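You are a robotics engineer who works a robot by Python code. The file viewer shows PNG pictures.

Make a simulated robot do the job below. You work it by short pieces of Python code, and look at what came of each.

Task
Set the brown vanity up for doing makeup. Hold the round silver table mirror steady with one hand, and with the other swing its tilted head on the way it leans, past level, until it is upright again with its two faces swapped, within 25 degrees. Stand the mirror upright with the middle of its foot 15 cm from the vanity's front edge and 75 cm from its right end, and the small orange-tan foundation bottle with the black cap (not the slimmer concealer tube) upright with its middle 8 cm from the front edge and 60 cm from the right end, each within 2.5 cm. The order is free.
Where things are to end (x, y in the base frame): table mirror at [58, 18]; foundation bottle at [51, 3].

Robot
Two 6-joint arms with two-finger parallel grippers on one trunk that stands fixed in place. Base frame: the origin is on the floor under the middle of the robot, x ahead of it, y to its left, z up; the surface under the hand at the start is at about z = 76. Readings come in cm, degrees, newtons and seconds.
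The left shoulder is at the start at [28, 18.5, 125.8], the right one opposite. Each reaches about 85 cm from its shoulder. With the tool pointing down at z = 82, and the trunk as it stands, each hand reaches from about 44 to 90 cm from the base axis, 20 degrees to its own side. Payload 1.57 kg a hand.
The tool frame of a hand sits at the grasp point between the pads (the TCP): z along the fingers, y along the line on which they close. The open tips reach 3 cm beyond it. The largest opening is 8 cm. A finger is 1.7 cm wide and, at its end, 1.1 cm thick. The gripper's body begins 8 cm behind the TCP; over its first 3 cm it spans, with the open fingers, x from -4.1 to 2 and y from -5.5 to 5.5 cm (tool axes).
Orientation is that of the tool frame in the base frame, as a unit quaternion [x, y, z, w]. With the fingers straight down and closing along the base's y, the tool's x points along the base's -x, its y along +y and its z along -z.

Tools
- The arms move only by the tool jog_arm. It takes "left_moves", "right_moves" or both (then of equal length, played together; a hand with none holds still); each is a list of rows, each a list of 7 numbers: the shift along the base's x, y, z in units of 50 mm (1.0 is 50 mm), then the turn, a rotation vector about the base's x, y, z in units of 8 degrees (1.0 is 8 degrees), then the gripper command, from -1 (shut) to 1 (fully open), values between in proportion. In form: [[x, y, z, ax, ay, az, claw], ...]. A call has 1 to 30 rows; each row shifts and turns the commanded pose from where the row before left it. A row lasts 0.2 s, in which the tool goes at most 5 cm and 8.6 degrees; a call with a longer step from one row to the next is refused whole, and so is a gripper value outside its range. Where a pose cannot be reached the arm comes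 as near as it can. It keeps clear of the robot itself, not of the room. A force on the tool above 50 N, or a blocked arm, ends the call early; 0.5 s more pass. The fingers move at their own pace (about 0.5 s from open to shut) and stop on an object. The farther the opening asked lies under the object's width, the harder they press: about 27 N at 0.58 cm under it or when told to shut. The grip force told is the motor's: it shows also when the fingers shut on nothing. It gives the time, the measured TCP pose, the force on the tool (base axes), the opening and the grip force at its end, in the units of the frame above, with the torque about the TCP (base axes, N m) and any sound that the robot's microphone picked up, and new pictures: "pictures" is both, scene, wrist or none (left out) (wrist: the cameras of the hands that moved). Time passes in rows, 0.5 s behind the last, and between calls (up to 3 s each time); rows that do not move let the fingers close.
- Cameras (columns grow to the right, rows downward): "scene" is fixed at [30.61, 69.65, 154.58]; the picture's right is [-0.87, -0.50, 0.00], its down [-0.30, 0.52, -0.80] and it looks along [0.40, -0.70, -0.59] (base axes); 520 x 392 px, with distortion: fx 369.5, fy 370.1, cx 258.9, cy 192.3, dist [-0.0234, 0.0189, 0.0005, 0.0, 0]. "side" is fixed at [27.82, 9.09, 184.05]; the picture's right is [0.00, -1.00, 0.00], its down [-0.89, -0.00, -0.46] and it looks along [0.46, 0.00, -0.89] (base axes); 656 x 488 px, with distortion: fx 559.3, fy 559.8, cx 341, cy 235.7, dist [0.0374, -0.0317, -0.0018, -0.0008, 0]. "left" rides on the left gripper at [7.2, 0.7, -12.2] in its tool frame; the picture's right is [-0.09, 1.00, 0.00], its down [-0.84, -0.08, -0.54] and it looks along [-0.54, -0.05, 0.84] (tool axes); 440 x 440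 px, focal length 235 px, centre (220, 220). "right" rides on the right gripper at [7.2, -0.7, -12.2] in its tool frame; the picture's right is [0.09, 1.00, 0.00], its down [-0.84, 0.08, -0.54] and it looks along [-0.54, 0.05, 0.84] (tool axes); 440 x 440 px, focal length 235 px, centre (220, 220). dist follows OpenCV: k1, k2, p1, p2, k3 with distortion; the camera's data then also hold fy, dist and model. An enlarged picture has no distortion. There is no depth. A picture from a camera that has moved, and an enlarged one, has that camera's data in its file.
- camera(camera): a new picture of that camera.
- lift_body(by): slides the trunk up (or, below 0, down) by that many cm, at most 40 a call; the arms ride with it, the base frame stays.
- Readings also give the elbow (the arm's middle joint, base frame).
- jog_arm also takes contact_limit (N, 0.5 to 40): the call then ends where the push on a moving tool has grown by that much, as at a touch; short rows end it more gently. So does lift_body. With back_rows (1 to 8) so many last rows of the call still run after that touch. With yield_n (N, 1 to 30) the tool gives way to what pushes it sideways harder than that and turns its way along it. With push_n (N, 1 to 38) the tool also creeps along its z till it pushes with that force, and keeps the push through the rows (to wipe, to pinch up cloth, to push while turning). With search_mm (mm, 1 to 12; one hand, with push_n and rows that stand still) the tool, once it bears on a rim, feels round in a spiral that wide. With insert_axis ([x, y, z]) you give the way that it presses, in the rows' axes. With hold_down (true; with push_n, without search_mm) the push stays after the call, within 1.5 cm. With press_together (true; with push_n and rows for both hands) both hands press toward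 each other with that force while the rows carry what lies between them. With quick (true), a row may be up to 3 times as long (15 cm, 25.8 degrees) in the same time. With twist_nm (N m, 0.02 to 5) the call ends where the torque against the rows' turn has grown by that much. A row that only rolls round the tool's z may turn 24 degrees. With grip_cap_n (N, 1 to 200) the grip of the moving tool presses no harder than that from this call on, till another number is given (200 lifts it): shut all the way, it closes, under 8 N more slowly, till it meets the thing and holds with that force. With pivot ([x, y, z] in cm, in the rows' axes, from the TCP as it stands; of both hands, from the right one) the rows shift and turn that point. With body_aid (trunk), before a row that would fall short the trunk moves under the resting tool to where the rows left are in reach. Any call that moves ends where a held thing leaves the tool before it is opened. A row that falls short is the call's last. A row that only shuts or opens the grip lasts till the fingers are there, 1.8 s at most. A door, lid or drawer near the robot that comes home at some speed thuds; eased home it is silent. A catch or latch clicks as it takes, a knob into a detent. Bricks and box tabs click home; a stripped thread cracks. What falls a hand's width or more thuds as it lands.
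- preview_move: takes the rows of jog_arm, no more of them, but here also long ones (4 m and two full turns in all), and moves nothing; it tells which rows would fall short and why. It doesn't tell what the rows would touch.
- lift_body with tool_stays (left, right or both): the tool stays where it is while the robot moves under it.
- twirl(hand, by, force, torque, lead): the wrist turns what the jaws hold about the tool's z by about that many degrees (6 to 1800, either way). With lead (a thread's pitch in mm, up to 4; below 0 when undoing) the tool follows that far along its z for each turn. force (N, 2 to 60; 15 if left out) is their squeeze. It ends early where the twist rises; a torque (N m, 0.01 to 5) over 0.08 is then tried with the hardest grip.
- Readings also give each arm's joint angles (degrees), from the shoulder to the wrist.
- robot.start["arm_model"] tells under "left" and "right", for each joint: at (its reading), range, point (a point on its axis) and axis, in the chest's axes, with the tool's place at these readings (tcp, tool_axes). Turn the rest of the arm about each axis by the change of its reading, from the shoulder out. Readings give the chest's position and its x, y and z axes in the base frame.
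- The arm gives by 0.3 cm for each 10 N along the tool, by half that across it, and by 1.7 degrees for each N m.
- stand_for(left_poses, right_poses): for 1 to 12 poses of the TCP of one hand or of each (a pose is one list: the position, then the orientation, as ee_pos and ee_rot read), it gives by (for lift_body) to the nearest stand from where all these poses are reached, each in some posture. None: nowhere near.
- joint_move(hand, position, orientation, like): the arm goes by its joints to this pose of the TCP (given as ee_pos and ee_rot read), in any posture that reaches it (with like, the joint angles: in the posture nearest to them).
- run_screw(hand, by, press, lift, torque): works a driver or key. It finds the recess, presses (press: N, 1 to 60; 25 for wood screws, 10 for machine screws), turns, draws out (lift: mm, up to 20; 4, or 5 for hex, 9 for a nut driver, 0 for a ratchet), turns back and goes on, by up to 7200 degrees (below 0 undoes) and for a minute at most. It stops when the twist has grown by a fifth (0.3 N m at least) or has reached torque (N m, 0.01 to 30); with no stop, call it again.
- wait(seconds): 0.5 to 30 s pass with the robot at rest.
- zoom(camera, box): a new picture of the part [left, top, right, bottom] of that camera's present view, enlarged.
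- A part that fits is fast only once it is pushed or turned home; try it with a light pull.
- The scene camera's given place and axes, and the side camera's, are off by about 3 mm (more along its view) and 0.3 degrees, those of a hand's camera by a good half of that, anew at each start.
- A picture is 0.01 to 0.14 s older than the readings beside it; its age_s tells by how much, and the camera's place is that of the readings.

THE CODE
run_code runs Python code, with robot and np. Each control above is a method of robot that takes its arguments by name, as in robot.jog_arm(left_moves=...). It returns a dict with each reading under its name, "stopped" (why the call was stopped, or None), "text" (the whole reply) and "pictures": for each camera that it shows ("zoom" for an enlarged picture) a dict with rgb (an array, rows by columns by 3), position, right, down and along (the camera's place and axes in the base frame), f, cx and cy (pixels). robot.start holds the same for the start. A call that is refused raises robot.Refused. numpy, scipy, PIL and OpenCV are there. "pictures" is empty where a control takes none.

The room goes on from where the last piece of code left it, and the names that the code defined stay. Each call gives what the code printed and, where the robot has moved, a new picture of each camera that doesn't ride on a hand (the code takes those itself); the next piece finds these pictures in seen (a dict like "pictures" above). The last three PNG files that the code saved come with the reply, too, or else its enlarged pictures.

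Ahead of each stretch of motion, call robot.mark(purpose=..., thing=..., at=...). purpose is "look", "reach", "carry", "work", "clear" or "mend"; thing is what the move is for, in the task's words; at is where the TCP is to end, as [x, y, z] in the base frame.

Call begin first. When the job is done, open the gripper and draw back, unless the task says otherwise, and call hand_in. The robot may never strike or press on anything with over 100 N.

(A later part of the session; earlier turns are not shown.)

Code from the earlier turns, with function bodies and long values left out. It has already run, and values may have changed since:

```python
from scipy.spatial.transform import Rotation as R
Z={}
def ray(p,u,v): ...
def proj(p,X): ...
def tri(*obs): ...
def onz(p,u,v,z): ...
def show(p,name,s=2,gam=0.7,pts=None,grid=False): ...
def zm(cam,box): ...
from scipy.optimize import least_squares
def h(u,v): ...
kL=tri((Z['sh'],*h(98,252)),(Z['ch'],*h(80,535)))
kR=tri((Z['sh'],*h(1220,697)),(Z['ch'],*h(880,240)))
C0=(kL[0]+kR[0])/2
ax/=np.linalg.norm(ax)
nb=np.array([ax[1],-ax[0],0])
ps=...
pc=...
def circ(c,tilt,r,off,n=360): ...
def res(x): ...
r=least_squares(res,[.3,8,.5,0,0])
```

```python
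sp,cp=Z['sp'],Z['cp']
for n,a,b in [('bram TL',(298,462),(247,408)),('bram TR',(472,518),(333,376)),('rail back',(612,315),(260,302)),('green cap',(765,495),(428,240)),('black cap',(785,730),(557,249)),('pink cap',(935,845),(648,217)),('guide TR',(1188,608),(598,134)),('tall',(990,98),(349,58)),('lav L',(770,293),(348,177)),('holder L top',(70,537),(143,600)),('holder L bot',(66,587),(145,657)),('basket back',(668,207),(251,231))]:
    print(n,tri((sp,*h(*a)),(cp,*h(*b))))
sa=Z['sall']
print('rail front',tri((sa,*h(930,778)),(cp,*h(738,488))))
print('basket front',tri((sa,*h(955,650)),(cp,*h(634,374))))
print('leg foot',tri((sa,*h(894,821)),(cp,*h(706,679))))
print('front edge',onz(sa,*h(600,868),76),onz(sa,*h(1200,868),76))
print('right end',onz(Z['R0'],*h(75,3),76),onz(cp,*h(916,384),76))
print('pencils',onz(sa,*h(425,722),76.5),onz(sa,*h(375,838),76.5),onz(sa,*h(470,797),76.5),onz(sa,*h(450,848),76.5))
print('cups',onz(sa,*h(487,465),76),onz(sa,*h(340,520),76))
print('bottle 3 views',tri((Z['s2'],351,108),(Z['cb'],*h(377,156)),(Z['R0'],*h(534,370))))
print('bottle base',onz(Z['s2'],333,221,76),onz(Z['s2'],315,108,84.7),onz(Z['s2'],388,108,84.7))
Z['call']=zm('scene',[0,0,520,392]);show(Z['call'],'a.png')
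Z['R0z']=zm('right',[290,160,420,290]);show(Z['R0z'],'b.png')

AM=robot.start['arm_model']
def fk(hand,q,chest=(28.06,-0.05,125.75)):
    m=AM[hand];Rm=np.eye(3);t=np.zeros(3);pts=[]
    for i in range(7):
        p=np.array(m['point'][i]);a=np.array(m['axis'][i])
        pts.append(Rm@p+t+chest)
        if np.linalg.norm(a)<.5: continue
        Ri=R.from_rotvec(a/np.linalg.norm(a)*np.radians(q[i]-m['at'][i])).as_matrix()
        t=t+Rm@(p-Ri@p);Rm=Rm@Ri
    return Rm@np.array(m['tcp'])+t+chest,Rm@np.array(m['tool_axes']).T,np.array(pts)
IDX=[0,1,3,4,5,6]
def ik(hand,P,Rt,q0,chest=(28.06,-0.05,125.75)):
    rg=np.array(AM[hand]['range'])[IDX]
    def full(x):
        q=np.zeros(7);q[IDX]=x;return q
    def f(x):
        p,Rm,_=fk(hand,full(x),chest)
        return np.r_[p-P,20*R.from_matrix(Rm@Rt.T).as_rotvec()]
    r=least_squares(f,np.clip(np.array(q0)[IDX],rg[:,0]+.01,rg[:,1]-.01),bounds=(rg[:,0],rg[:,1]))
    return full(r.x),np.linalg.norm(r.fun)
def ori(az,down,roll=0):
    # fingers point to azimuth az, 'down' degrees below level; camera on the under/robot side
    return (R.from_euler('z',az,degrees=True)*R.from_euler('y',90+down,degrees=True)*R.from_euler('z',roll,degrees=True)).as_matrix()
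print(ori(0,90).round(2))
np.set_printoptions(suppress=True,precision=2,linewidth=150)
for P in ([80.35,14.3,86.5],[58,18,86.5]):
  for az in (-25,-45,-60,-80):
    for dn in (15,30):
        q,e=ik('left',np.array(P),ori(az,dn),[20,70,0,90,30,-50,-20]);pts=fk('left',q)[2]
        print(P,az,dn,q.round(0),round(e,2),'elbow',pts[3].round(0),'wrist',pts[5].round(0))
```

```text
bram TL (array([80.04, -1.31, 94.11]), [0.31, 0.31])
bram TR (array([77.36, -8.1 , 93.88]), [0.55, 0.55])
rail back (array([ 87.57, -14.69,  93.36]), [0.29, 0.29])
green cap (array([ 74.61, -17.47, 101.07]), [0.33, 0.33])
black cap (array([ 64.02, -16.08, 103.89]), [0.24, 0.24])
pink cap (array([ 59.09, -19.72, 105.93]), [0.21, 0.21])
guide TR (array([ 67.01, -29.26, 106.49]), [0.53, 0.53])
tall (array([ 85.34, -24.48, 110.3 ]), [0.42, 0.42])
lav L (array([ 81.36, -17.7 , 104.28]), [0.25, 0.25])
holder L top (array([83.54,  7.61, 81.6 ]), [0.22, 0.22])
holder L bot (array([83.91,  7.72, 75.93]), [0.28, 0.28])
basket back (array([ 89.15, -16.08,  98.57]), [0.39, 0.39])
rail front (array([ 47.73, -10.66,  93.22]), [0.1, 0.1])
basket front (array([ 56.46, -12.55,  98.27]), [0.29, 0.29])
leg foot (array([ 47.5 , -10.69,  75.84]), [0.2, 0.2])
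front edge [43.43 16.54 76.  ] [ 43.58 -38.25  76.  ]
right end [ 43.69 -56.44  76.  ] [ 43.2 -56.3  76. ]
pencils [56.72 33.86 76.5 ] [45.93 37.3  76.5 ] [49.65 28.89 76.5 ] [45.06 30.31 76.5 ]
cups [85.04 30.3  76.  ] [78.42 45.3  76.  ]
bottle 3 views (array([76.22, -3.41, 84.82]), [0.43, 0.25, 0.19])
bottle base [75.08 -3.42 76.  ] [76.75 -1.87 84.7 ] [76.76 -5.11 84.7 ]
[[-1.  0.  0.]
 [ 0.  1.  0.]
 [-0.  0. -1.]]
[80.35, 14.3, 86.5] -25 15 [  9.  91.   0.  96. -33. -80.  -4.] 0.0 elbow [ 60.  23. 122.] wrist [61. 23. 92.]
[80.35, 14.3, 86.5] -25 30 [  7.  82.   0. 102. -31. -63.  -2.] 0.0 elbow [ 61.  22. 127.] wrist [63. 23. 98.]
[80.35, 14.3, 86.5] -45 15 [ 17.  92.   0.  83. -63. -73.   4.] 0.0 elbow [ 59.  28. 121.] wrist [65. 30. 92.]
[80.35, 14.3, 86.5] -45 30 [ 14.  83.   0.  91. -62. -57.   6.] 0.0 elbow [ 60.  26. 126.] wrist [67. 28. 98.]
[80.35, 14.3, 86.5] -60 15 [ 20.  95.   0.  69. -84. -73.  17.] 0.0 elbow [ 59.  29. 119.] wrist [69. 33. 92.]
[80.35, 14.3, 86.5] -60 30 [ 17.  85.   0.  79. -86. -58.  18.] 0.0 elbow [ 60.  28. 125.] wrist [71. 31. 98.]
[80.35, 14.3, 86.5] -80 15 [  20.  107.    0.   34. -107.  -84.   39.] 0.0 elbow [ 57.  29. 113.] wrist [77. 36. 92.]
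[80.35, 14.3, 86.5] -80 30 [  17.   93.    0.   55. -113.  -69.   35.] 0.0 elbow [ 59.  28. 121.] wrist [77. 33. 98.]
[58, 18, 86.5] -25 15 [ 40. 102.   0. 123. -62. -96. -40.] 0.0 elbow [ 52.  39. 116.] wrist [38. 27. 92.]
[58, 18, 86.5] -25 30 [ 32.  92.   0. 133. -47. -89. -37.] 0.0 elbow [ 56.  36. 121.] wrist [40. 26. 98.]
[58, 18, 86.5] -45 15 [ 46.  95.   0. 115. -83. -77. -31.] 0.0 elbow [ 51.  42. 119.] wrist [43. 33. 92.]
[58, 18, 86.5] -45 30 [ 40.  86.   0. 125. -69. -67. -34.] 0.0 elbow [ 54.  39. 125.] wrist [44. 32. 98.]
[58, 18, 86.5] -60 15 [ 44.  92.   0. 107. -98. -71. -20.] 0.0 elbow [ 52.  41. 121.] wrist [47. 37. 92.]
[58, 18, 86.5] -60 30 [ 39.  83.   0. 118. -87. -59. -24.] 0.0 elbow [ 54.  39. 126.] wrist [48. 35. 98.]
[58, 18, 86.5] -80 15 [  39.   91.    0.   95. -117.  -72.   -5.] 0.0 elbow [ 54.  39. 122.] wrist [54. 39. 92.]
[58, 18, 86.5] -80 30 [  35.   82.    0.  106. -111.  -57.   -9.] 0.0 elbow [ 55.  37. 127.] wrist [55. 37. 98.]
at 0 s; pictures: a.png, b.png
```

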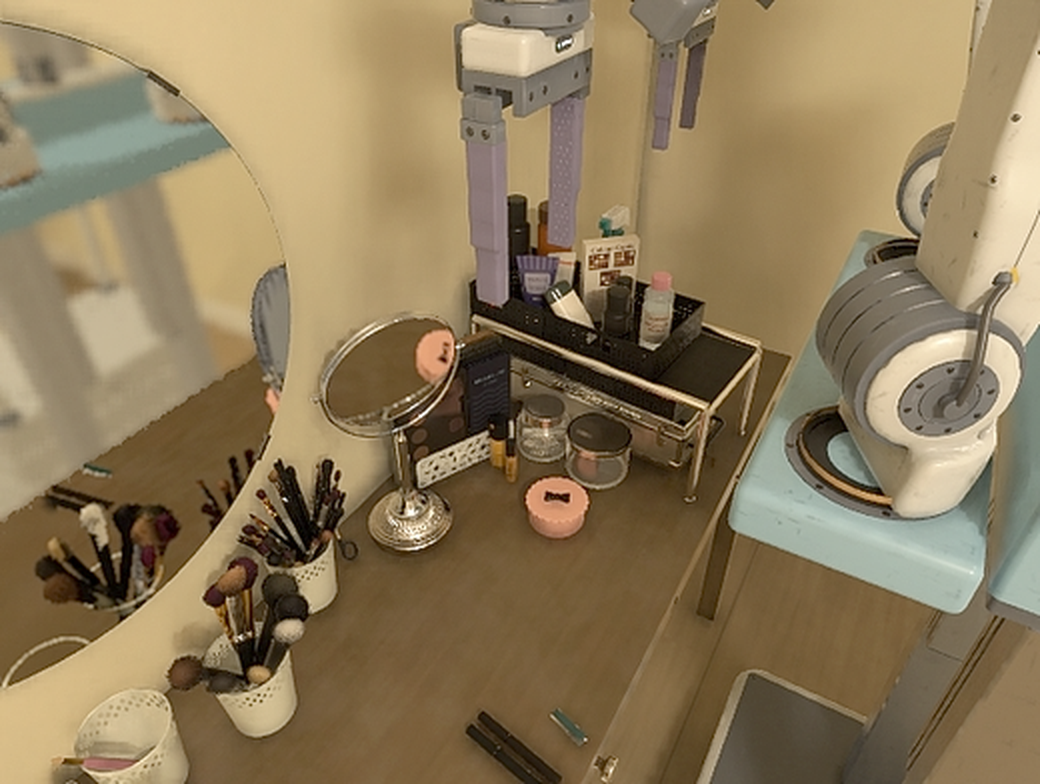

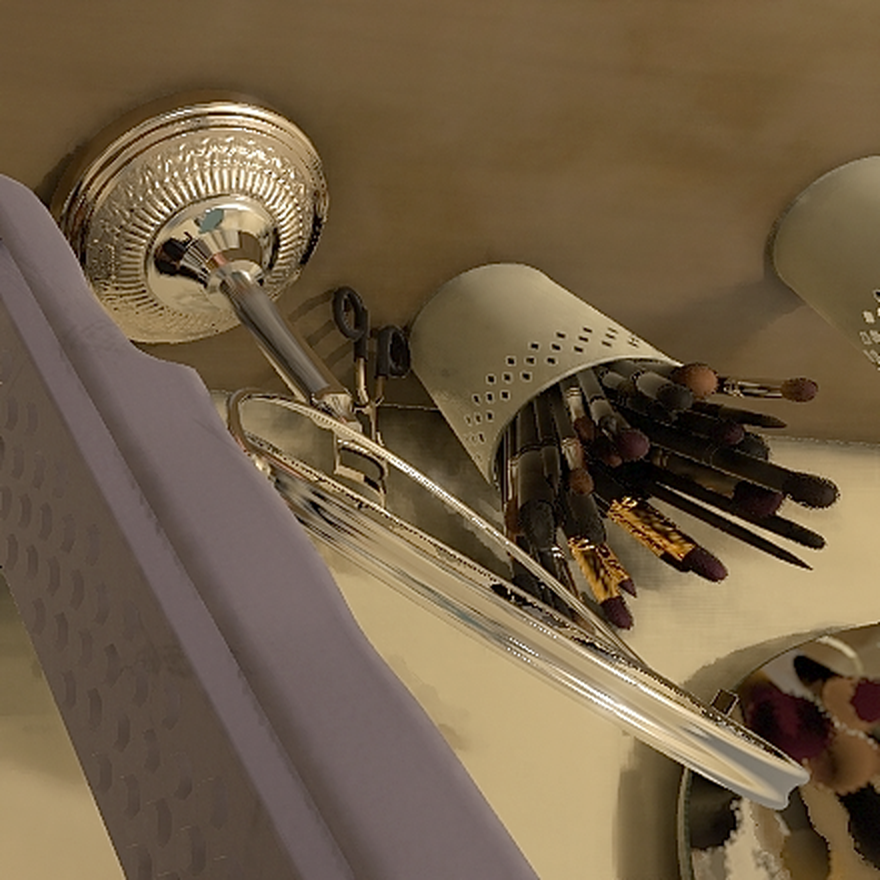

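```python
from scipy.spatial.transform import Slerp
from scipy.special import comb
S=dict(robot.start)
def upd(r):
    S.update({k:v for k,v in r.items() if k not in('pictures',)});return r
def pose(hd): return np.array(S[hd+'_ee_pos'],float),R.from_quat(S[hd+'_ee_rot']).as_matrix()
def bez(ctrl,n,ease=True):
    ctrl=np.array(ctrl,float);m=len(ctrl)-1;t=np.linspace(0,1,400)
    B=sum(comb(m,i)*np.outer(t**i*(1-t)**(m-i),ctrl[i]) for i in range(m+1))
    L=np.r_[0,np.cumsum(np.linalg.norm(np.diff(B,axis=0),axis=1))];L/=L[-1]
    u=np.linspace(0,1,n+1)[1:]
    s=(.4*u+.6*(3*u*u-2*u**3)) if ease else u
    return np.stack([np.interp(s,L,B[:,k]) for k in range(3)],1),s
def path(ctrl,R0,R1,n,r0=0,r1=1,ease=True):
    P,s=bez(ctrl,n,ease);sl=Slerp([0,1],R.from_matrix([R0,R1]))
    return [(p,sl(np.clip((x-r0)/(r1-r0),0,1)).as_matrix()) for p,x in zip(P,s)]
def rows(start,ps,g):
    out=[];p0,R0=start
    g=np.broadcast_to(g,(len(ps),))
    for (p,Rm),w in zip(ps,g):
        out.append([*map(float,(p-p0)/5),*map(float,R.from_matrix(Rm@R0.T).as_rotvec(degrees=True)/8),float(w/4-1)]);p0,R0=p,Rm
    return out
def mx(rw):
    a=np.array(rw);return round(np.linalg.norm(a[:,:3],axis=1).max()*5,2),round(np.linalg.norm(a[:,3:6],axis=1).max()*8,2)
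def boxes(w):
    return {'f1':([-.85,w/2,-8],[.85,w/2+1.3,3]),'f2':([-.85,-w/2-1.3,-8],[.85,-w/2,3]),'body':([-4.1,-5.5,-14],[2.2,5.5,-8]),'wrist':([-4.5,-4.5,-27],[4.5,4.5,-14]),'cam':([2,-2.8,-15],[9.5,2.8,-10])}
def clear(p,Rm,w,obs):
    out={}
    for n,X in obs.items():
        Y=(X-p)@Rm;best=(99,'')
        for b,(lo,hi) in boxes(w).items():
            d=np.linalg.norm(np.maximum(np.maximum(np.array(lo)-Y,Y-np.array(hi)),0),axis=1).min()
            if d<best[0]:best=(round(float(d),1),b)
        out[n]=best
    return out
def check(ps,g,obs,lim=4):
    g=np.broadcast_to(g,(len(ps),));best={}
    for i,((p,Rm),w) in enumerate(zip(ps,g)):
        for n,v in clear(p,Rm,w,obs).items():
            if n not in best or v[0]<best[n][0]:best[n]=(*v,i)
    return {k:v for k,v in best.items() if v[0]<lim}
def cyl(x,y,r,z0,z1):
    a=np.linspace(0,2*np.pi,30);return np.array([[x+r*np.cos(t),y+r*np.sin(t),z] for t in a for z in np.linspace(z0,z1,12)])
def wall(a,b,z0,z1):
    return np.array([[*(np.array(a)*(1-t)+np.array(b)*t),z] for t in np.linspace(0,1,60) for z in np.linspace(z0,z1,20)])
def head(c,az,th):
    n=np.array([np.cos(np.radians(az)),np.sin(np.radians(az)),0]);a=np.array([-n[1],n[0],0]);th=np.radians(th);z=np.array([0,0,1.])
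    up=z*np.cos(th)-n*np.sin(th);nn=n*np.cos(th)+z*np.sin(th)
    return np.array([c+r*(np.cos(t)*a+np.sin(t)*up)+o*nn for t in np.linspace(0,2*np.pi,90) for r in(8.8,8,7,6,5,3) for o in(-.75,.75)])
def yoke(c,az):
    n=np.array([np.cos(np.radians(az)),np.sin(np.radians(az)),0]);a=np.array([-n[1],n[0],0])
    return np.array([c+9.6*(np.cos(t)*a-np.sin(t)*np.array([0,0,1])) for t in np.linspace(0,np.pi,60)]+[c+10.4*a,c-10.4*a])
OBS={'palette':wall((77.36,-8.1),(85,10),76,94),'holder':wall((76.56,-8.06),(83.7,7.65),76,81.6),'conc':cyl(72.94,-1.21,.85,76,83.5),'jar':cyl(72.46,-10.59,4.2,76,83.7),'jar2':cyl(63,-9.5,4.8,76,84),'pink':cyl(63.1,2.5,4.5,76,80.5),
'rail':wall((47.7,-10.1),(87.6,-14.2),76,94),'basket':wall((56.4,-12.5),(89,-16),93,98.5),'blk':cyl(64,-16.1,2.2,93,104),'pinkb':cyl(59.1,-19.7,2.4,93,106),'green':cyl(74,-17.5,2.6,95,102),'guide':wall((67,-29),(74,-21),95,107),
'head':head(C0,-24.8,15),'yoke':yoke(C0,-24.8)}
B=np.array([76.33,-3.45,82.5]);Rb=ori(-21,70);Gb=B-1.5*Rb[:,2];Pb=Gb-6*Rb[:,2]
st=pose('right')
ps=path([st[0],[62,-6,120],Pb-14*Rb[:,2]+[0,-2,0],Pb],st[1],Rb,14,0,.7)
g=np.interp(np.arange(14),[0,6],[8,6]);rw1=rows(st,ps,g)
print(Gb,Pb,mx(rw1),check(ps,g,OBS),check([(Gb,Rb)],6,OBS))
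print(robot.preview_move(right_moves=rw1)['text'])
for az in(-21,0,20,40):
    Rp=ori(az,70);q,e=ik('right',np.array([51,3,82.5])-1.5*Rp[:,2],Rp,[-40,60,0,120,0,0,0]);print(az,q,e)
q=np.array(S['right_joint angles'])
for p,Rm in ps+[(Gb,Rb)]:
    q,e=ik('right',p,Rm,q);print(q.round(0),round(e,2),fk('right',q)[2][3].round(0))
```

```text
[75.85 -3.27 83.91] [73.94 -2.53 89.55] (np.float64(4.24), np.float64(3.82)) {'palette': (3.4, 'f2', 13), 'conc': (3.5, 'f1', 13), 'jar': (2.7, 'f2', 13), 'head': (3.7, 'body', 13), 'yoke': (2.1, 'body', 13)} {'palette': (1.4, 'f2', 0), 'holder': (0.6, 'f2', 0), 'conc': (2.5, 'f1', 0), 'jar': (0.0, 'f2', 0), 'yoke': (3.1, 'wrist', 0)}
every row is in reach
-21 [-58.03  68.95   0.   124.    50.78 -25.68  30.5 ] 1.0954787085040788e-12
0 [-55.63  69.75   0.   128.88  30.29 -34.03  28.12] 1.2069475065896318e-14
20 [-50.9   70.66   0.   132.15  15.46 -41.2   17.59] 3.954873914010105e-14
40 [-44.33  71.16   0.   133.55   2.1  -44.68   2.57] 6.455346760144797e-12
[ -5.  -1.   0. 114.  -0.  66.   6.] 0.0 [ 31. -18. 159.]
[ -8.   0.   0. 116.  -1.  61.  11.] 0.0 [ 32. -18. 159.]
[-12.   3.   0. 119.  -2.  55.  18.] 0.0 [ 33. -18. 158.]
[-16.   6.   0. 120.  -4.  48.  25.] 0.0 [ 35. -17. 158.]
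[-19.  11.   0. 122.  -8.  40.  34.] 0.0 [ 37. -15. 157.]
[-22.  17.   0. 123. -14.  32.  45.] 0.0 [ 40. -14. 156.]
[-24.  23.   0. 122. -23.  26.  59.] 0.0 [ 43. -12. 155.]
[-26.  31.   0. 121. -36.  20.  77.] 0.0 [ 46. -10. 152.]
[-27.  38.   0. 118. -54.  18.  99.] 0.0 [ 48.  -8. 150.]
[-27.  45.   0. 114. -64.  16. 109.] 0.0 [ 51.  -7. 147.]
[-27.  51.   0. 110. -70.  16. 115.] 0.0 [ 53.  -6. 144.]
[-27.  56.   0. 106. -74.  15. 119.] 0.0 [ 54.  -5. 141.]
[-26.  60.   0. 102. -76.  15. 121.] 0.0 [ 55.  -5. 139.]
[-26.  63.   0.  99. -77.  15. 122.] 0.0 [ 56.  -5. 137.]
[-24.  73.   0.  90. -79.  14. 122.] 0.0 [ 58.  -5. 132.]
at 0 s; pictures: scene, side
```

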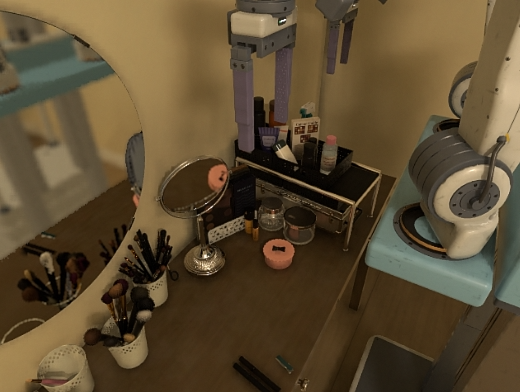

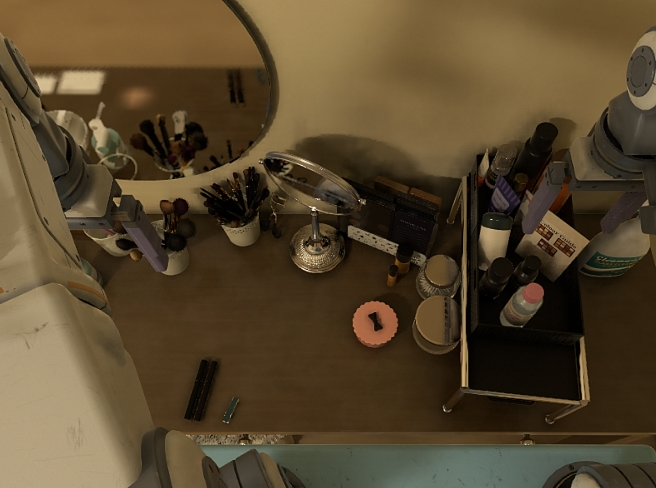

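```python
def chest(): return np.array(S['chest position'])
def jpath(hd,ctrl,n,end=None):
    ctrl=np.array(ctrl,float);m=len(ctrl)-1;u=np.linspace(0,1,n+1);t=.4*u+.6*(3*u*u-2*u**3)
    Q=sum(comb(m,i)*np.outer(t**i*(1-t)**(m-i),ctrl[i]) for i in range(m+1))
    p0,R0=pose(hd);f0=fk(hd,Q[0],chest());out=[]
    for q,x in zip(Q[1:],t[1:]):
        p,Rm,_=fk(hd,q,chest());out.append((p+(1-x)*(p0-f0[0]),R.from_matrix(Rm).as_matrix()))
    return out,Q[1:]
OBS['jar']=np.vstack([cyl(72.46,-10.59,4.2,76,81),cyl(72.46,-10.59,3.4,81,83.7)])
B=np.array([76.33,-3.45,82.5]);Rb=ori(-20,58);Gb=B-1.6*Rb[:,2];Pb=Gb-6*Rb[:,2]
q0=np.array(S['right_joint angles'])
qP,e=ik('right',Pb,Rb,[-28,65,0,100,60,-30,-20]);qG,e2=ik('right',Gb,Rb,qP);print(qP,e,qG,e2)
qA,e=ik('right',Pb-8*Rb[:,2]+[0,-1,0],Rb,qP);print(qA,e)
q1=q0+(qP-q0)*.33;q1[4]=0;q1[1]=12;q1[0]=-22
ps,Q=jpath('right',[q0,q1,qA,qP],16)
g=np.interp(np.arange(16),[0,7],[7.6,4.8]);rw1=rows(st,ps,g)
for (p,Rm),q in zip(ps,Q):print(p,Rm[:,2],q.round(0))
print(Gb,Pb,mx(rw1),check(ps,g,OBS,6),check([(Gb,Rb)],4.8,OBS))
print(robot.preview_move(right_moves=rw1)['text'])
print('plate',onz(sa,*h(700,890),115.5))
for az in(20,35,50):
    Rp=ori(az,58);T=np.array([51,3,82.5])-1.6*Rp[:,2];q,e=ik('right',T,Rp,[-40,60,0,120,0,-30,0]);print(az,q,e,fk('right',q)[2][[3,5]].round(0).tolist(),check([(T,Rp)],5,OBS,8))
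```

```text
[-31.69  65.19   0.   106.34  64.32 -27.48 -14.52] 7.499187500437509e-14 [-28.22  74.67   0.    95.37  63.04 -26.32 -16.93] 1.612181066254396e-14
[-35.63  52.23   0.   119.1   69.02 -27.93 -15.43] 3.5223458058378594e-14
[ 60.52 -16.08 128.3 ] [ 0.03  0.01 -1.  ] [ -4.  -0.   0. 113.   0.  66.   2.]
[ 62.3  -14.13 127.22] [ 0.08  0.03 -1.  ] [ -7.   2.   0. 112.   1.  61.   1.]
[ 64.35 -11.3  125.64] [ 0.13  0.07 -0.99] [-10.   5.   0. 112.   3.  55.  -0.]
[ 66.44  -7.69 123.51] [ 0.17  0.13 -0.98] [-13.   9.   0. 113.   7.  47.  -2.]
[ 68.37  -3.66 120.84] [ 0.22  0.2  -0.96] [-16.  14.   0. 113.  12.  38.  -3.]
[ 70.03   0.21 117.63] [ 0.27  0.26 -0.93] [-20.  19.   0. 113.  18.  29.  -5.]
[ 71.38   3.27 113.91] [ 0.32  0.29 -0.9 ] [-23.  26.   0. 113.  26.  19.  -7.]
[ 72.38   5.02 109.76] [ 0.37  0.27 -0.89] [-26.  32.   0. 114.  34.   9.  -9.]
[ 72.94   5.3  105.42] [ 0.43  0.22 -0.88] [-28.  38.   0. 114.  42.  -1. -10.]
[ 73.06   4.38 101.27] [ 0.47  0.13 -0.88] [-30.  45.   0. 113.  49.  -9. -12.]
[72.82  2.77 97.65] [ 0.49  0.03 -0.87] [-31.  50.   0. 113.  55. -16. -13.]
[72.46  1.03 94.71] [ 0.5  -0.05 -0.87] [-32.  55.   0. 112.  60. -21. -14.]
[72.19 -0.41 92.46] [ 0.5  -0.12 -0.86] [-32.  59.   0. 110.  63. -25. -14.]
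[72.14 -1.38 90.81] [ 0.5  -0.16 -0.85] [-32.  62.   0. 109.  64. -26. -15.]
[72.29 -1.89 89.67] [ 0.5  -0.18 -0.85] [-32.  64.   0. 107.  65. -27. -15.]
[72.55 -2.07 88.95] [ 0.5  -0.18 -0.85] [-32.  65.   0. 106.  64. -27. -15.]
[75.53 -3.16 83.86] [72.55 -2.07 88.95] (np.float64(5.29), np.float64(6.67)) {'palette': (4.3, 'f2', 15), 'conc': (2.6, 'f1', 15), 'jar': (2.7, 'f2', 15), 'jar2': (5.4, 'f2', 15), 'head': (1.3, 'f1', 8), 'yoke': (1.4, 'f1', 9)} {'palette': (1.1, 'f2', 0), 'holder': (0.4, 'f2', 0), 'conc': (1.7, 'f1', 0), 'jar': (0.4, 'f2', 0)}
every row is in reach
plate [ 36.53   8.03 115.5 ]
20 [-57.51  77.3    0.   134.77  21.8  -60.29  21.84] 3.353346387742493e-13 [[46.0, 9.0, 130.0], [39.0, -1.0, 103.0]] {'pink': (5.4, 'f2', 0), 'rail': (5.7, 'body', 0)}
35 [-48.73  78.64   0.   136.76   7.86 -66.85   8.6 ] 3.6200547550491262e-12 [[50.0, 6.0, 129.0], [41.0, -4.0, 103.0]] {'pink': (4.6, 'f2', 0), 'rail': (3.4, 'body', 0)}
50 [-38.61  78.71   0.   136.85  -6.53 -67.18  -7.16] 2.1080875522228923e-11 [[54.0, 2.0, 129.0], [43.0, -7.0, 103.0]] {'pink': (4.0, 'f2', 0), 'rail': (1.4, 'wrist', 0)}
at 0 s; pictures: scene, side
```

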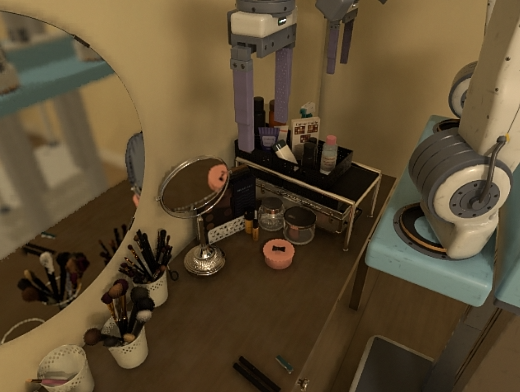

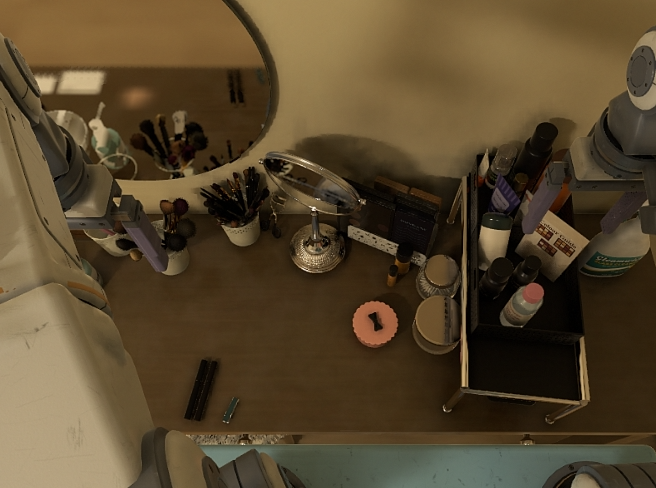

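```python
def hpath(hd,ctrl,q0,qE,n,w1=1.0,r0=0.0):
    P,s=bez(ctrl,n);q=np.array(q0,float);out=[];Q=[]
    for p,x in zip(P,s):
        a=np.clip(x/w1,0,1);b=np.clip((x-r0)/(w1-r0),0,1)
        q[5]=q0[5]+a*(qE[5]-q0[5]);q[[4,6]]=q0[[4,6]]+b*(qE[[4,6]]-q0[[4,6]])
        def f(y):
            qq=q.copy();qq[[0,1,3]]=y;return fk(hd,qq,chest())[0]-p
        q[[0,1,3]]=least_squares(f,q[[0,1,3]]).x
        out.append((p,R.from_matrix(fk(hd,q,chest())[1]).as_matrix()));Q.append(q.copy())
    return out,np.array(Q)
B=np.array([76.33,-3.45,82.6]);Gb=B-1.7*Rb[:,2];Pb=Gb-5.5*Rb[:,2]
qP,e=ik('right',Pb,Rb,qP)
ps,Q=hpath('right',[st[0],[62,-6,117],Pb-11*Rb[:,2]+[0,-1,0],Pb],q0,qP,17)
g=np.interp(np.arange(17),[0,7],[7.6,4.8]);rw1=rows(st,ps,g)
for (p,Rm),q in zip(ps,Q):print(p,Rm[:,2],Rm[:,1],q.round(0))
print(Gb,Pb,mx(rw1),check(ps,g,OBS,7),check([(Gb,Rb)],4.8,OBS))
print(robot.preview_move(right_moves=rw1))
```

```text
[ 59.43 -16.35 127.96] [ 0.01  0.03 -1.  ] [-0.    1.    0.03] [ -3.  -1.   0. 114.   2.  66.   2.]
[ 59.77 -15.16 126.55] [ 0.03  0.07 -1.  ] [-0.    1.    0.07] [ -3.  -0.   0. 116.   4.  62.   1.]
[ 60.21 -13.77 124.76] [ 0.04  0.12 -0.99] [0.   0.99 0.12] [ -4.   1.   0. 119.   8.  57.   0.]
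[ 60.76 -12.25 122.61] [ 0.06  0.16 -0.98] [0.02 0.99 0.16] [ -5.   3.   0. 121.  11.  52.  -1.]
[ 61.41 -10.7  120.13] [ 0.08  0.2  -0.98] [0.04 0.98 0.2 ] [ -6.   6.   0. 124.  16.  45.  -2.]
[ 62.15  -9.17 117.39] [ 0.1   0.23 -0.97] [0.07 0.97 0.24] [ -8.  10.   0. 125.  20.  39.  -3.]
[ 62.98  -7.72 114.43] [ 0.12  0.24 -0.96] [0.1  0.96 0.26] [ -9.  15.   0. 127.  25.  32.  -4.]
[ 63.89  -6.39 111.32] [ 0.15  0.24 -0.96] [0.14 0.96 0.26] [-12.  20.   0. 127.  30.  24.  -6.]
[ 64.87  -5.21 108.14] [ 0.18  0.22 -0.96] [0.17 0.95 0.25] [-14.  25.   0. 127.  35.  17.  -7.]
[ 65.91  -4.2  104.95] [ 0.22  0.18 -0.96] [0.2  0.95 0.22] [-17.  31.   0. 126.  39.  10.  -8.]
[ 66.99  -3.39 101.83] [ 0.26  0.13 -0.96] [0.22 0.96 0.19] [-20.  37.   0. 124.  44.   3.  -9.]
[68.08 -2.77 98.86] [ 0.3   0.07 -0.95] [0.24 0.96 0.15] [-23.  43.   0. 122.  49.  -4. -11.]
[69.17 -2.35 96.11] [ 0.35  0.01 -0.94] [0.26 0.96 0.11] [-26.  49.   0. 119.  53. -10. -12.]
[70.23 -2.1  93.65] [ 0.4  -0.05 -0.92] [0.28 0.96 0.07] [-28.  54.   0. 115.  57. -16. -13.]
[71.22 -2.02 91.56] [ 0.44 -0.1  -0.89] [0.3  0.95 0.04] [-29.  59.   0. 112.  60. -21. -13.]
[72.08 -2.05 89.89] [ 0.47 -0.15 -0.87] [0.32 0.95 0.02] [-31.  63.   0. 108.  62. -25. -14.]
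[72.74 -2.15 88.71] [ 0.5  -0.18 -0.85] [ 0.34  0.94 -0.  ] [-31.  66.   0. 106.  64. -27. -15.]
[75.48 -3.14 84.04] [72.74 -2.15 88.71] (np.float64(3.53), np.float64(4.5)) {'palette': (4.1, 'f2', 16), 'holder': (6.0, 'f2', 16), 'conc': (2.4, 'f1', 16), 'jar': (2.4, 'f2', 16), 'jar2': (5.4, 'f2', 15), 'rail': (6.2, 'f2', 11), 'basket': (6.5, 'body', 14), 'blk': (5.5, 'body', 11), 'head': (5.0, 'body', 15), 'yoke': (4.3, 'body', 14)} {'palette': (1.2, 'f2', 0), 'holder': (0.6, 'f2', 0), 'conc': (1.7, 'f1', 0), 'jar': (0.4, 'f2', 0)}
{'stopped': None, 'text': 'every row is in reach', 'every row is in reach': '', 'pictures': {}}
at 0 s; pictures: scene, side
```

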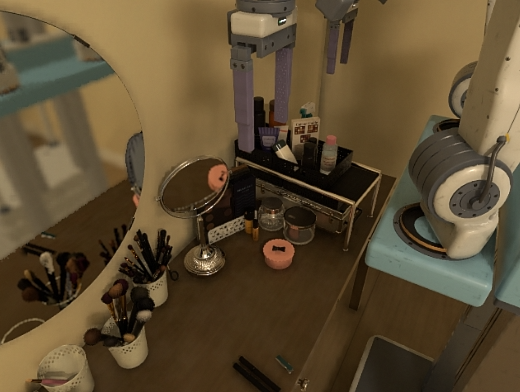

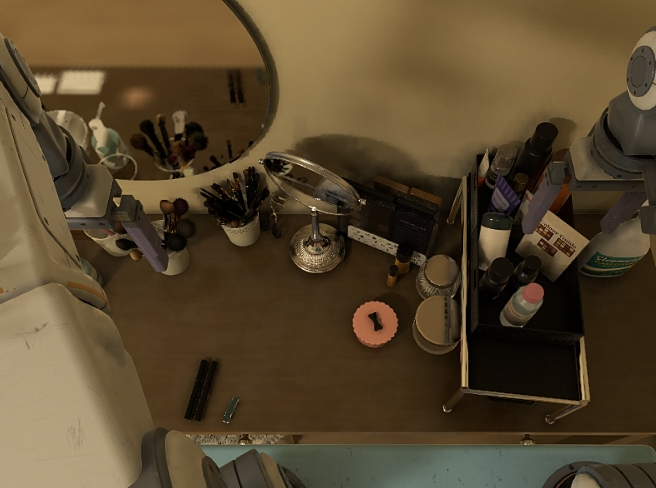

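```python
robot.mark(purpose="reach",thing="foundation bottle",at=[float(x) for x in Gb])
r=upd(robot.jog_arm(right_moves=rw1,pictures='wrist'));print(r['text'])
Z['R1']=r['pictures']['right'];Z['R1z']=zm('right',[130,110,310,290])
ring=lambda c,rad,n=24:np.array([[c[0]+rad*np.cos(t),c[1]+rad*np.sin(t),c[2]] for t in np.linspace(0,2*np.pi,n)])
show(Z['R1'],'a.png');show(Z['R1z'],'b.png',gam=.5,pts=np.vstack([ring([76.33,-3.45,84.75],1.62),ring([72.94,-1.21,83.48],.85,12)]))
```

```text
t: 4.1
left_ee_pos: [51.52, 31.84, 135.16]
left_ee_rot: [0.0, 1.0, 0.0, 0.0]
left_force: [0.5, 0.6, 0.6]
left_wrist_torque: [0.0, 0.0, 0.0]
left_grip_width: 8.01
left_finger_force: 0.0
left_joint angles: [29.5, -10.1, 0.0, 109.0, 0.0, 81.1, -29.5]
left_elbow: [25.76, 17.35, 158.76]
right_ee_pos: [72.61, -2.13, 88.88]
right_ee_rot: [0.168, 0.946, -0.047, 0.272]
right_force: [0.2, 0.1, -0.1]
right_wrist_torque: [-0.05, -0.03, 0.0]
right_grip_width: 4.8
right_finger_force: 0.1
right_joint angles: [-31.4, 65.5, 0.0, 106.1, 63.8, -27.4, -14.3]
right_elbow: [54.91, -2.2, 136.73]
right joints allow a turn about the tool's z of: [180.0, -160.0]
trunk travel left (down, up): [-85.3, 13.7]
chest position: [28.06, -0.04, 125.75]
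chest axes: [[1.0, 0.0, -0.0001], [0.0, 1.0, -0.0001], [0.0001, 0.0001, 1.0]]
at 4 s; pictures: scene, side, a.png, b.png
```

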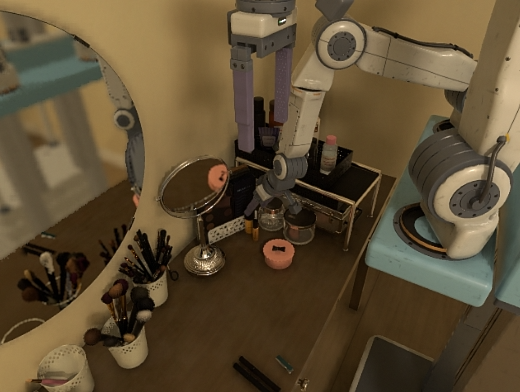

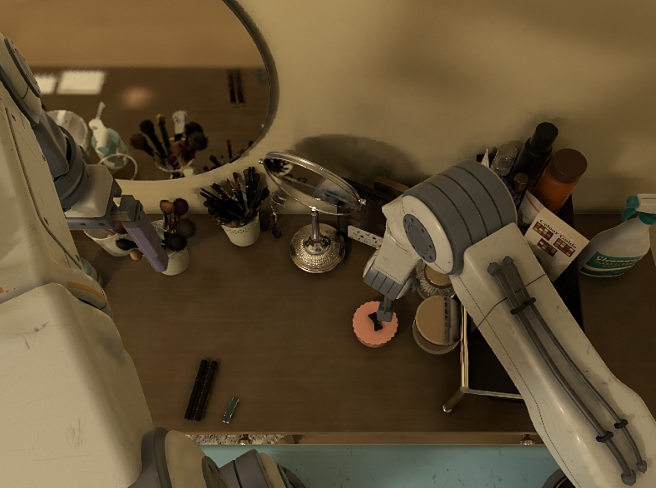

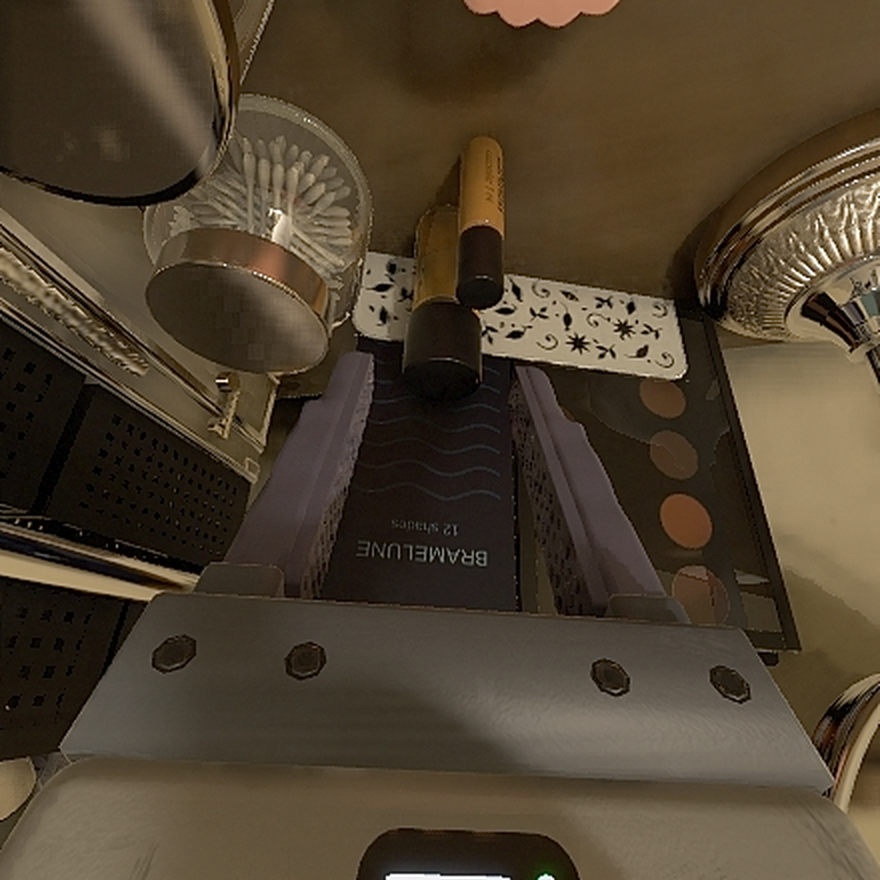

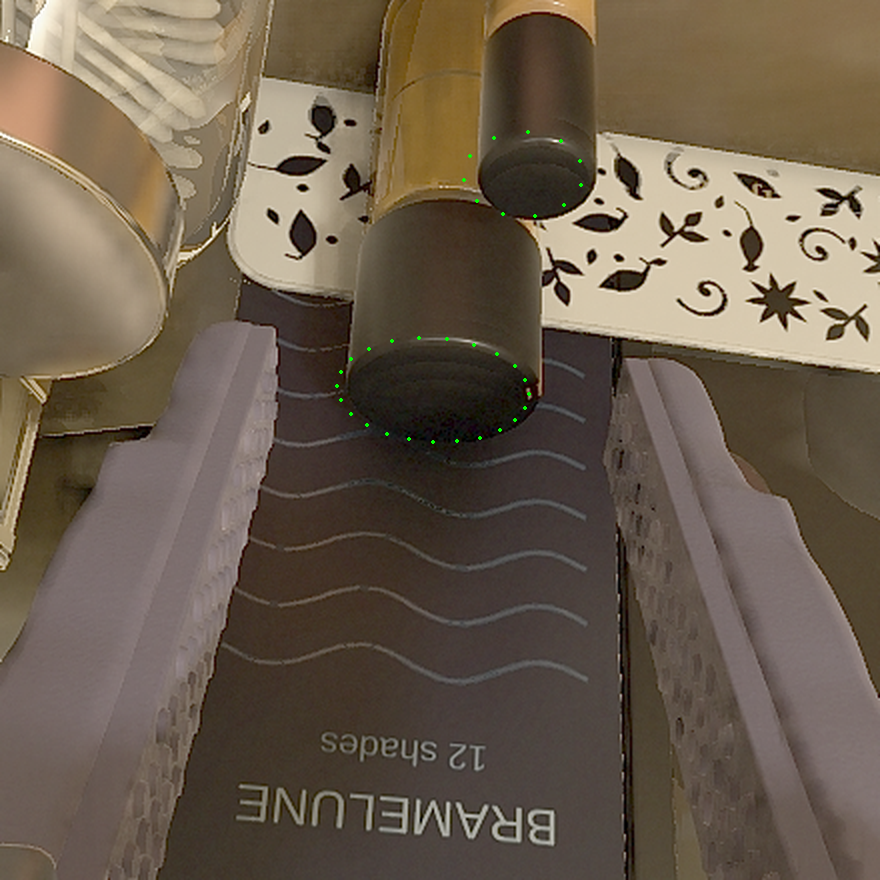

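```python
B=np.array([76.38,-3.33,82.6]);Gb=B-1.7*Rb[:,2]
ps=path([Pb,Gb],Rb,Rb,5)
rw=rows((Pb,Rb),ps,4.8)+[[0,0,0,0,0,0,.2],[0,0,0,0,0,0,-1]]
r=upd(robot.jog_arm(right_moves=rw,grip_cap_n=18,pictures='wrist'));print(Gb);print('\n'.join(l for l in r['text'].split('\n') if not l.startswith('left')))
Z['R2']=r['pictures']['right'];show(Z['R2'],'a.png',gam=.55);show(zm('scene',[215,185,310,257]),'b.png')
```

```text
[75.53 -3.02 84.04]
t: 6.6
right_ee_pos: [75.29, -3.1, 84.06]
right_ee_rot: [0.166, 0.947, -0.046, 0.271]
right_force: [-0.4, 0.2, 0.9]
right_mean force: [-0.14, 0.06, 0.08]
right_wrist_torque: [0.0, 0.01, 0.02]
right_grip_width: 3.24
right_finger_force: 15.7
right_joint angles: [-28.3, 74.3, 0.0, 96.0, 62.7, -26.4, -16.4]
right_elbow: [56.64, -3.28, 131.21]
right joints allow a turn about the tool's z of: [190.0, -150.0]
trunk travel left (down, up): [-85.3, 13.7]
chest position: [28.06, -0.04, 125.76]
chest axes: [[1.0, 0.0, -0.0001], [0.0, 1.0, -0.0001], [0.0001, 0.0001, 1.0]]
at 7 s; pictures: scene, side, a.png, b.png
```

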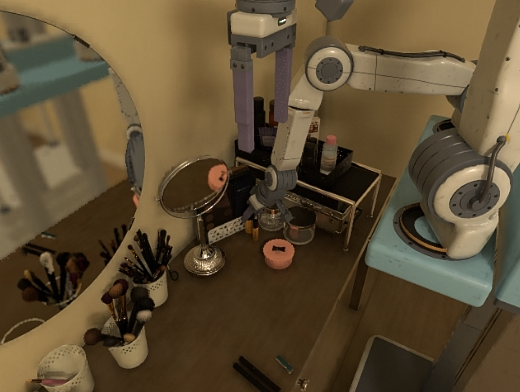

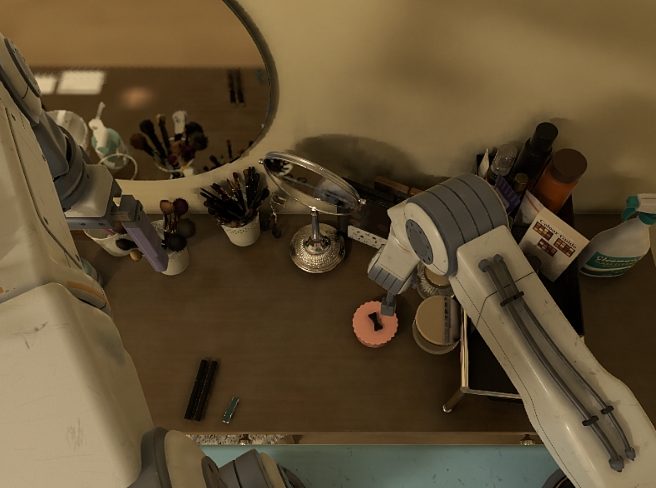

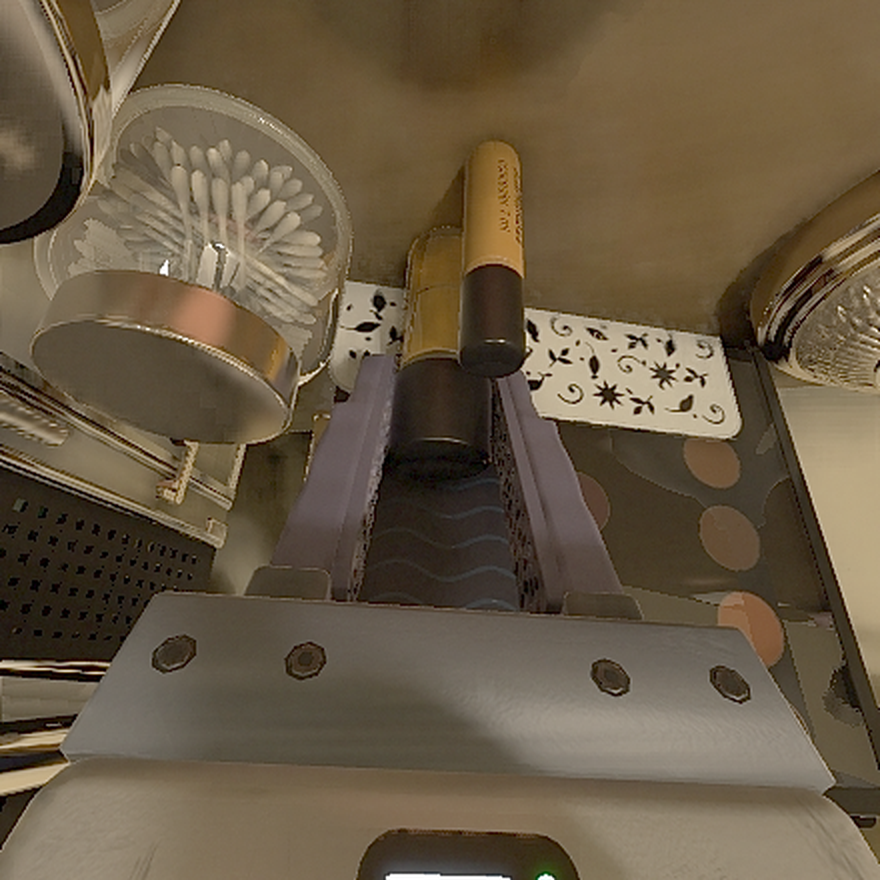

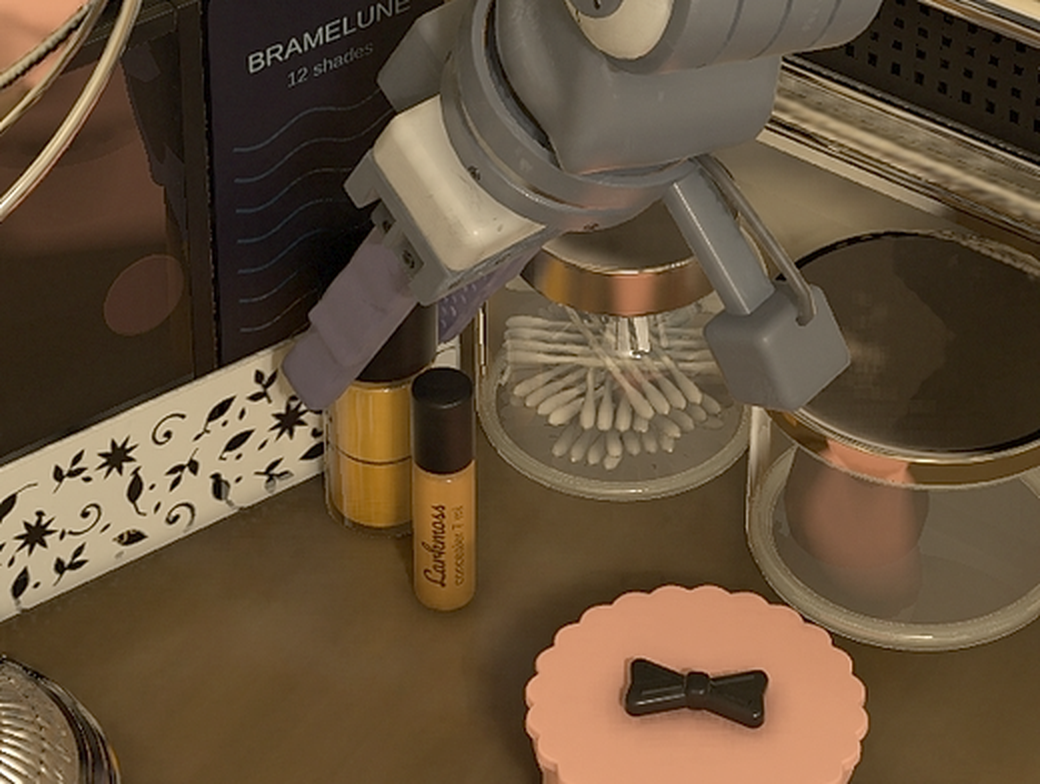

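```python
from scipy.interpolate import CubicSpline, PchipInterpolator, BSpline
def rep(r,hd=None):
    print('stopped:',r['stopped'])
    print('\n'.join(l for l in r['text'].split('\n') if not l.startswith(('chest axes','trunk'))))
def bsp(ctrl,n,k=2,e=.6):
    ctrl=np.array(ctrl,float);m=len(ctrl)
    kn=np.r_[[0]*k,np.linspace(0,1,m-k+1),[1]*k];Bc=BSpline(kn,ctrl,k)(np.linspace(0,1,800))
    L=np.r_[0,np.cumsum(np.linalg.norm(np.diff(Bc,axis=0),axis=1))];L/=L[-1]
    u=np.linspace(0,1,n+1)[1:];s=(1-e)*u+e*(3*u*u-2*u**3)
    return np.stack([np.interp(s,L,Bc[:,j]) for j in range(3)],1),s
st=pose('right');offB=st[1].T@(B-st[0])
P,s=bsp([B,B+[-.4,0,5],B+[-.8,-.2,10.5],[66,-1.5,93.5],[53,2.6,91],[51,3,86],[51,3,83.2]],22)
ps=[]
for p,x in zip(P,s):
    a=np.clip((x-.25)/.6,0,1);a=a*a*(3-2*a)
    Rm=R.from_euler('z',50*a,degrees=True).as_matrix()@st[1];ps.append((p-Rm@offB,Rm))
rw=rows(st,ps,0);c=check(ps,3.3,OBS,5);print(mx(rw),c)
bc={}
for n in('conc','pink','jar','jar2','palette','holder'):
    X=OBS[n];bc[n]=round(min(np.hypot(np.maximum(np.linalg.norm(X[:,:2]-p[:2],axis=1)-1.65,0),np.maximum(p[2]-6.6-X[:,2],0)).min() for p in P),2)
print(bc);pv=robot.preview_move(right_moves=rw)['text'];print(pv)
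if pv=='every row is in reach' and bc['conc']>.7 and bc['pink']>2 and c.get('yoke',(9,))[0]>1.5:
    robot.mark(purpose="carry",thing="foundation bottle",at=[float(x) for x in ps[-1][0]-[0,0,.6]])
    r=upd(robot.jog_arm(right_moves=rw,pictures='wrist'));rep(r)
    Z['R3']=r['pictures']['right'];show(Z['R3'],'a.png',gam=.55);show(zm('scene',[255,200,385,300]),'b.png')
    p,Rm=pose('right');print(p+Rm@offB)
```

```text
(np.float64(2.35), np.float64(7.31)) {'palette': (1.5, 'f2', 0), 'holder': (1.4, 'f2', 0), 'conc': (1.6, 'f1', 0), 'jar': (1.3, 'f2', 0), 'rail': (4.0, 'body', 19), 'head': (4.2, 'body', 3), 'yoke': (2.6, 'body', 5)}
{'conc': np.float64(1.14), 'pink': np.float64(4.41), 'jar': np.float64(2.2), 'jar2': np.float64(3.32), 'palette': np.float64(1.17), 'holder': np.float64(0.54)}
every row is in reach
stopped: None
t: 11.7
left_ee_pos: [51.52, 31.84, 135.16]
left_ee_rot: [0.0, 1.0, 0.0, 0.0]
left_force: [0.4, 0.0, 1.0]
left_wrist_torque: [-0.03, 0.02, 0.01]
left_grip_width: 8.01
left_finger_force: 0.1
left_joint angles: [29.5, -10.1, 0.0, 109.0, 0.0, 81.1, -29.5]
left_elbow: [25.76, 17.35, 158.76]
right_ee_pos: [50.39, 2.26, 84.58]
right_ee_rot: [-0.248, 0.929, 0.071, 0.267]
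right_force: [1.3, 0.8, -1.5]
right_wrist_torque: [0.01, 0.04, -0.02]
right_grip_width: 3.24
right_finger_force: 16.7
right_joint angles: [-51.3, 77.1, 0.0, 137.7, 12.4, -65.5, 13.2]
right_elbow: [48.6, 7.01, 129.72]
right joints allow a turn about the tool's z of: [160.0, -180.0]
chest position: [28.06, -0.04, 125.75]
[51.28  2.94 83.12]
at 12 s; pictures: scene, side, a.png, b.png
```

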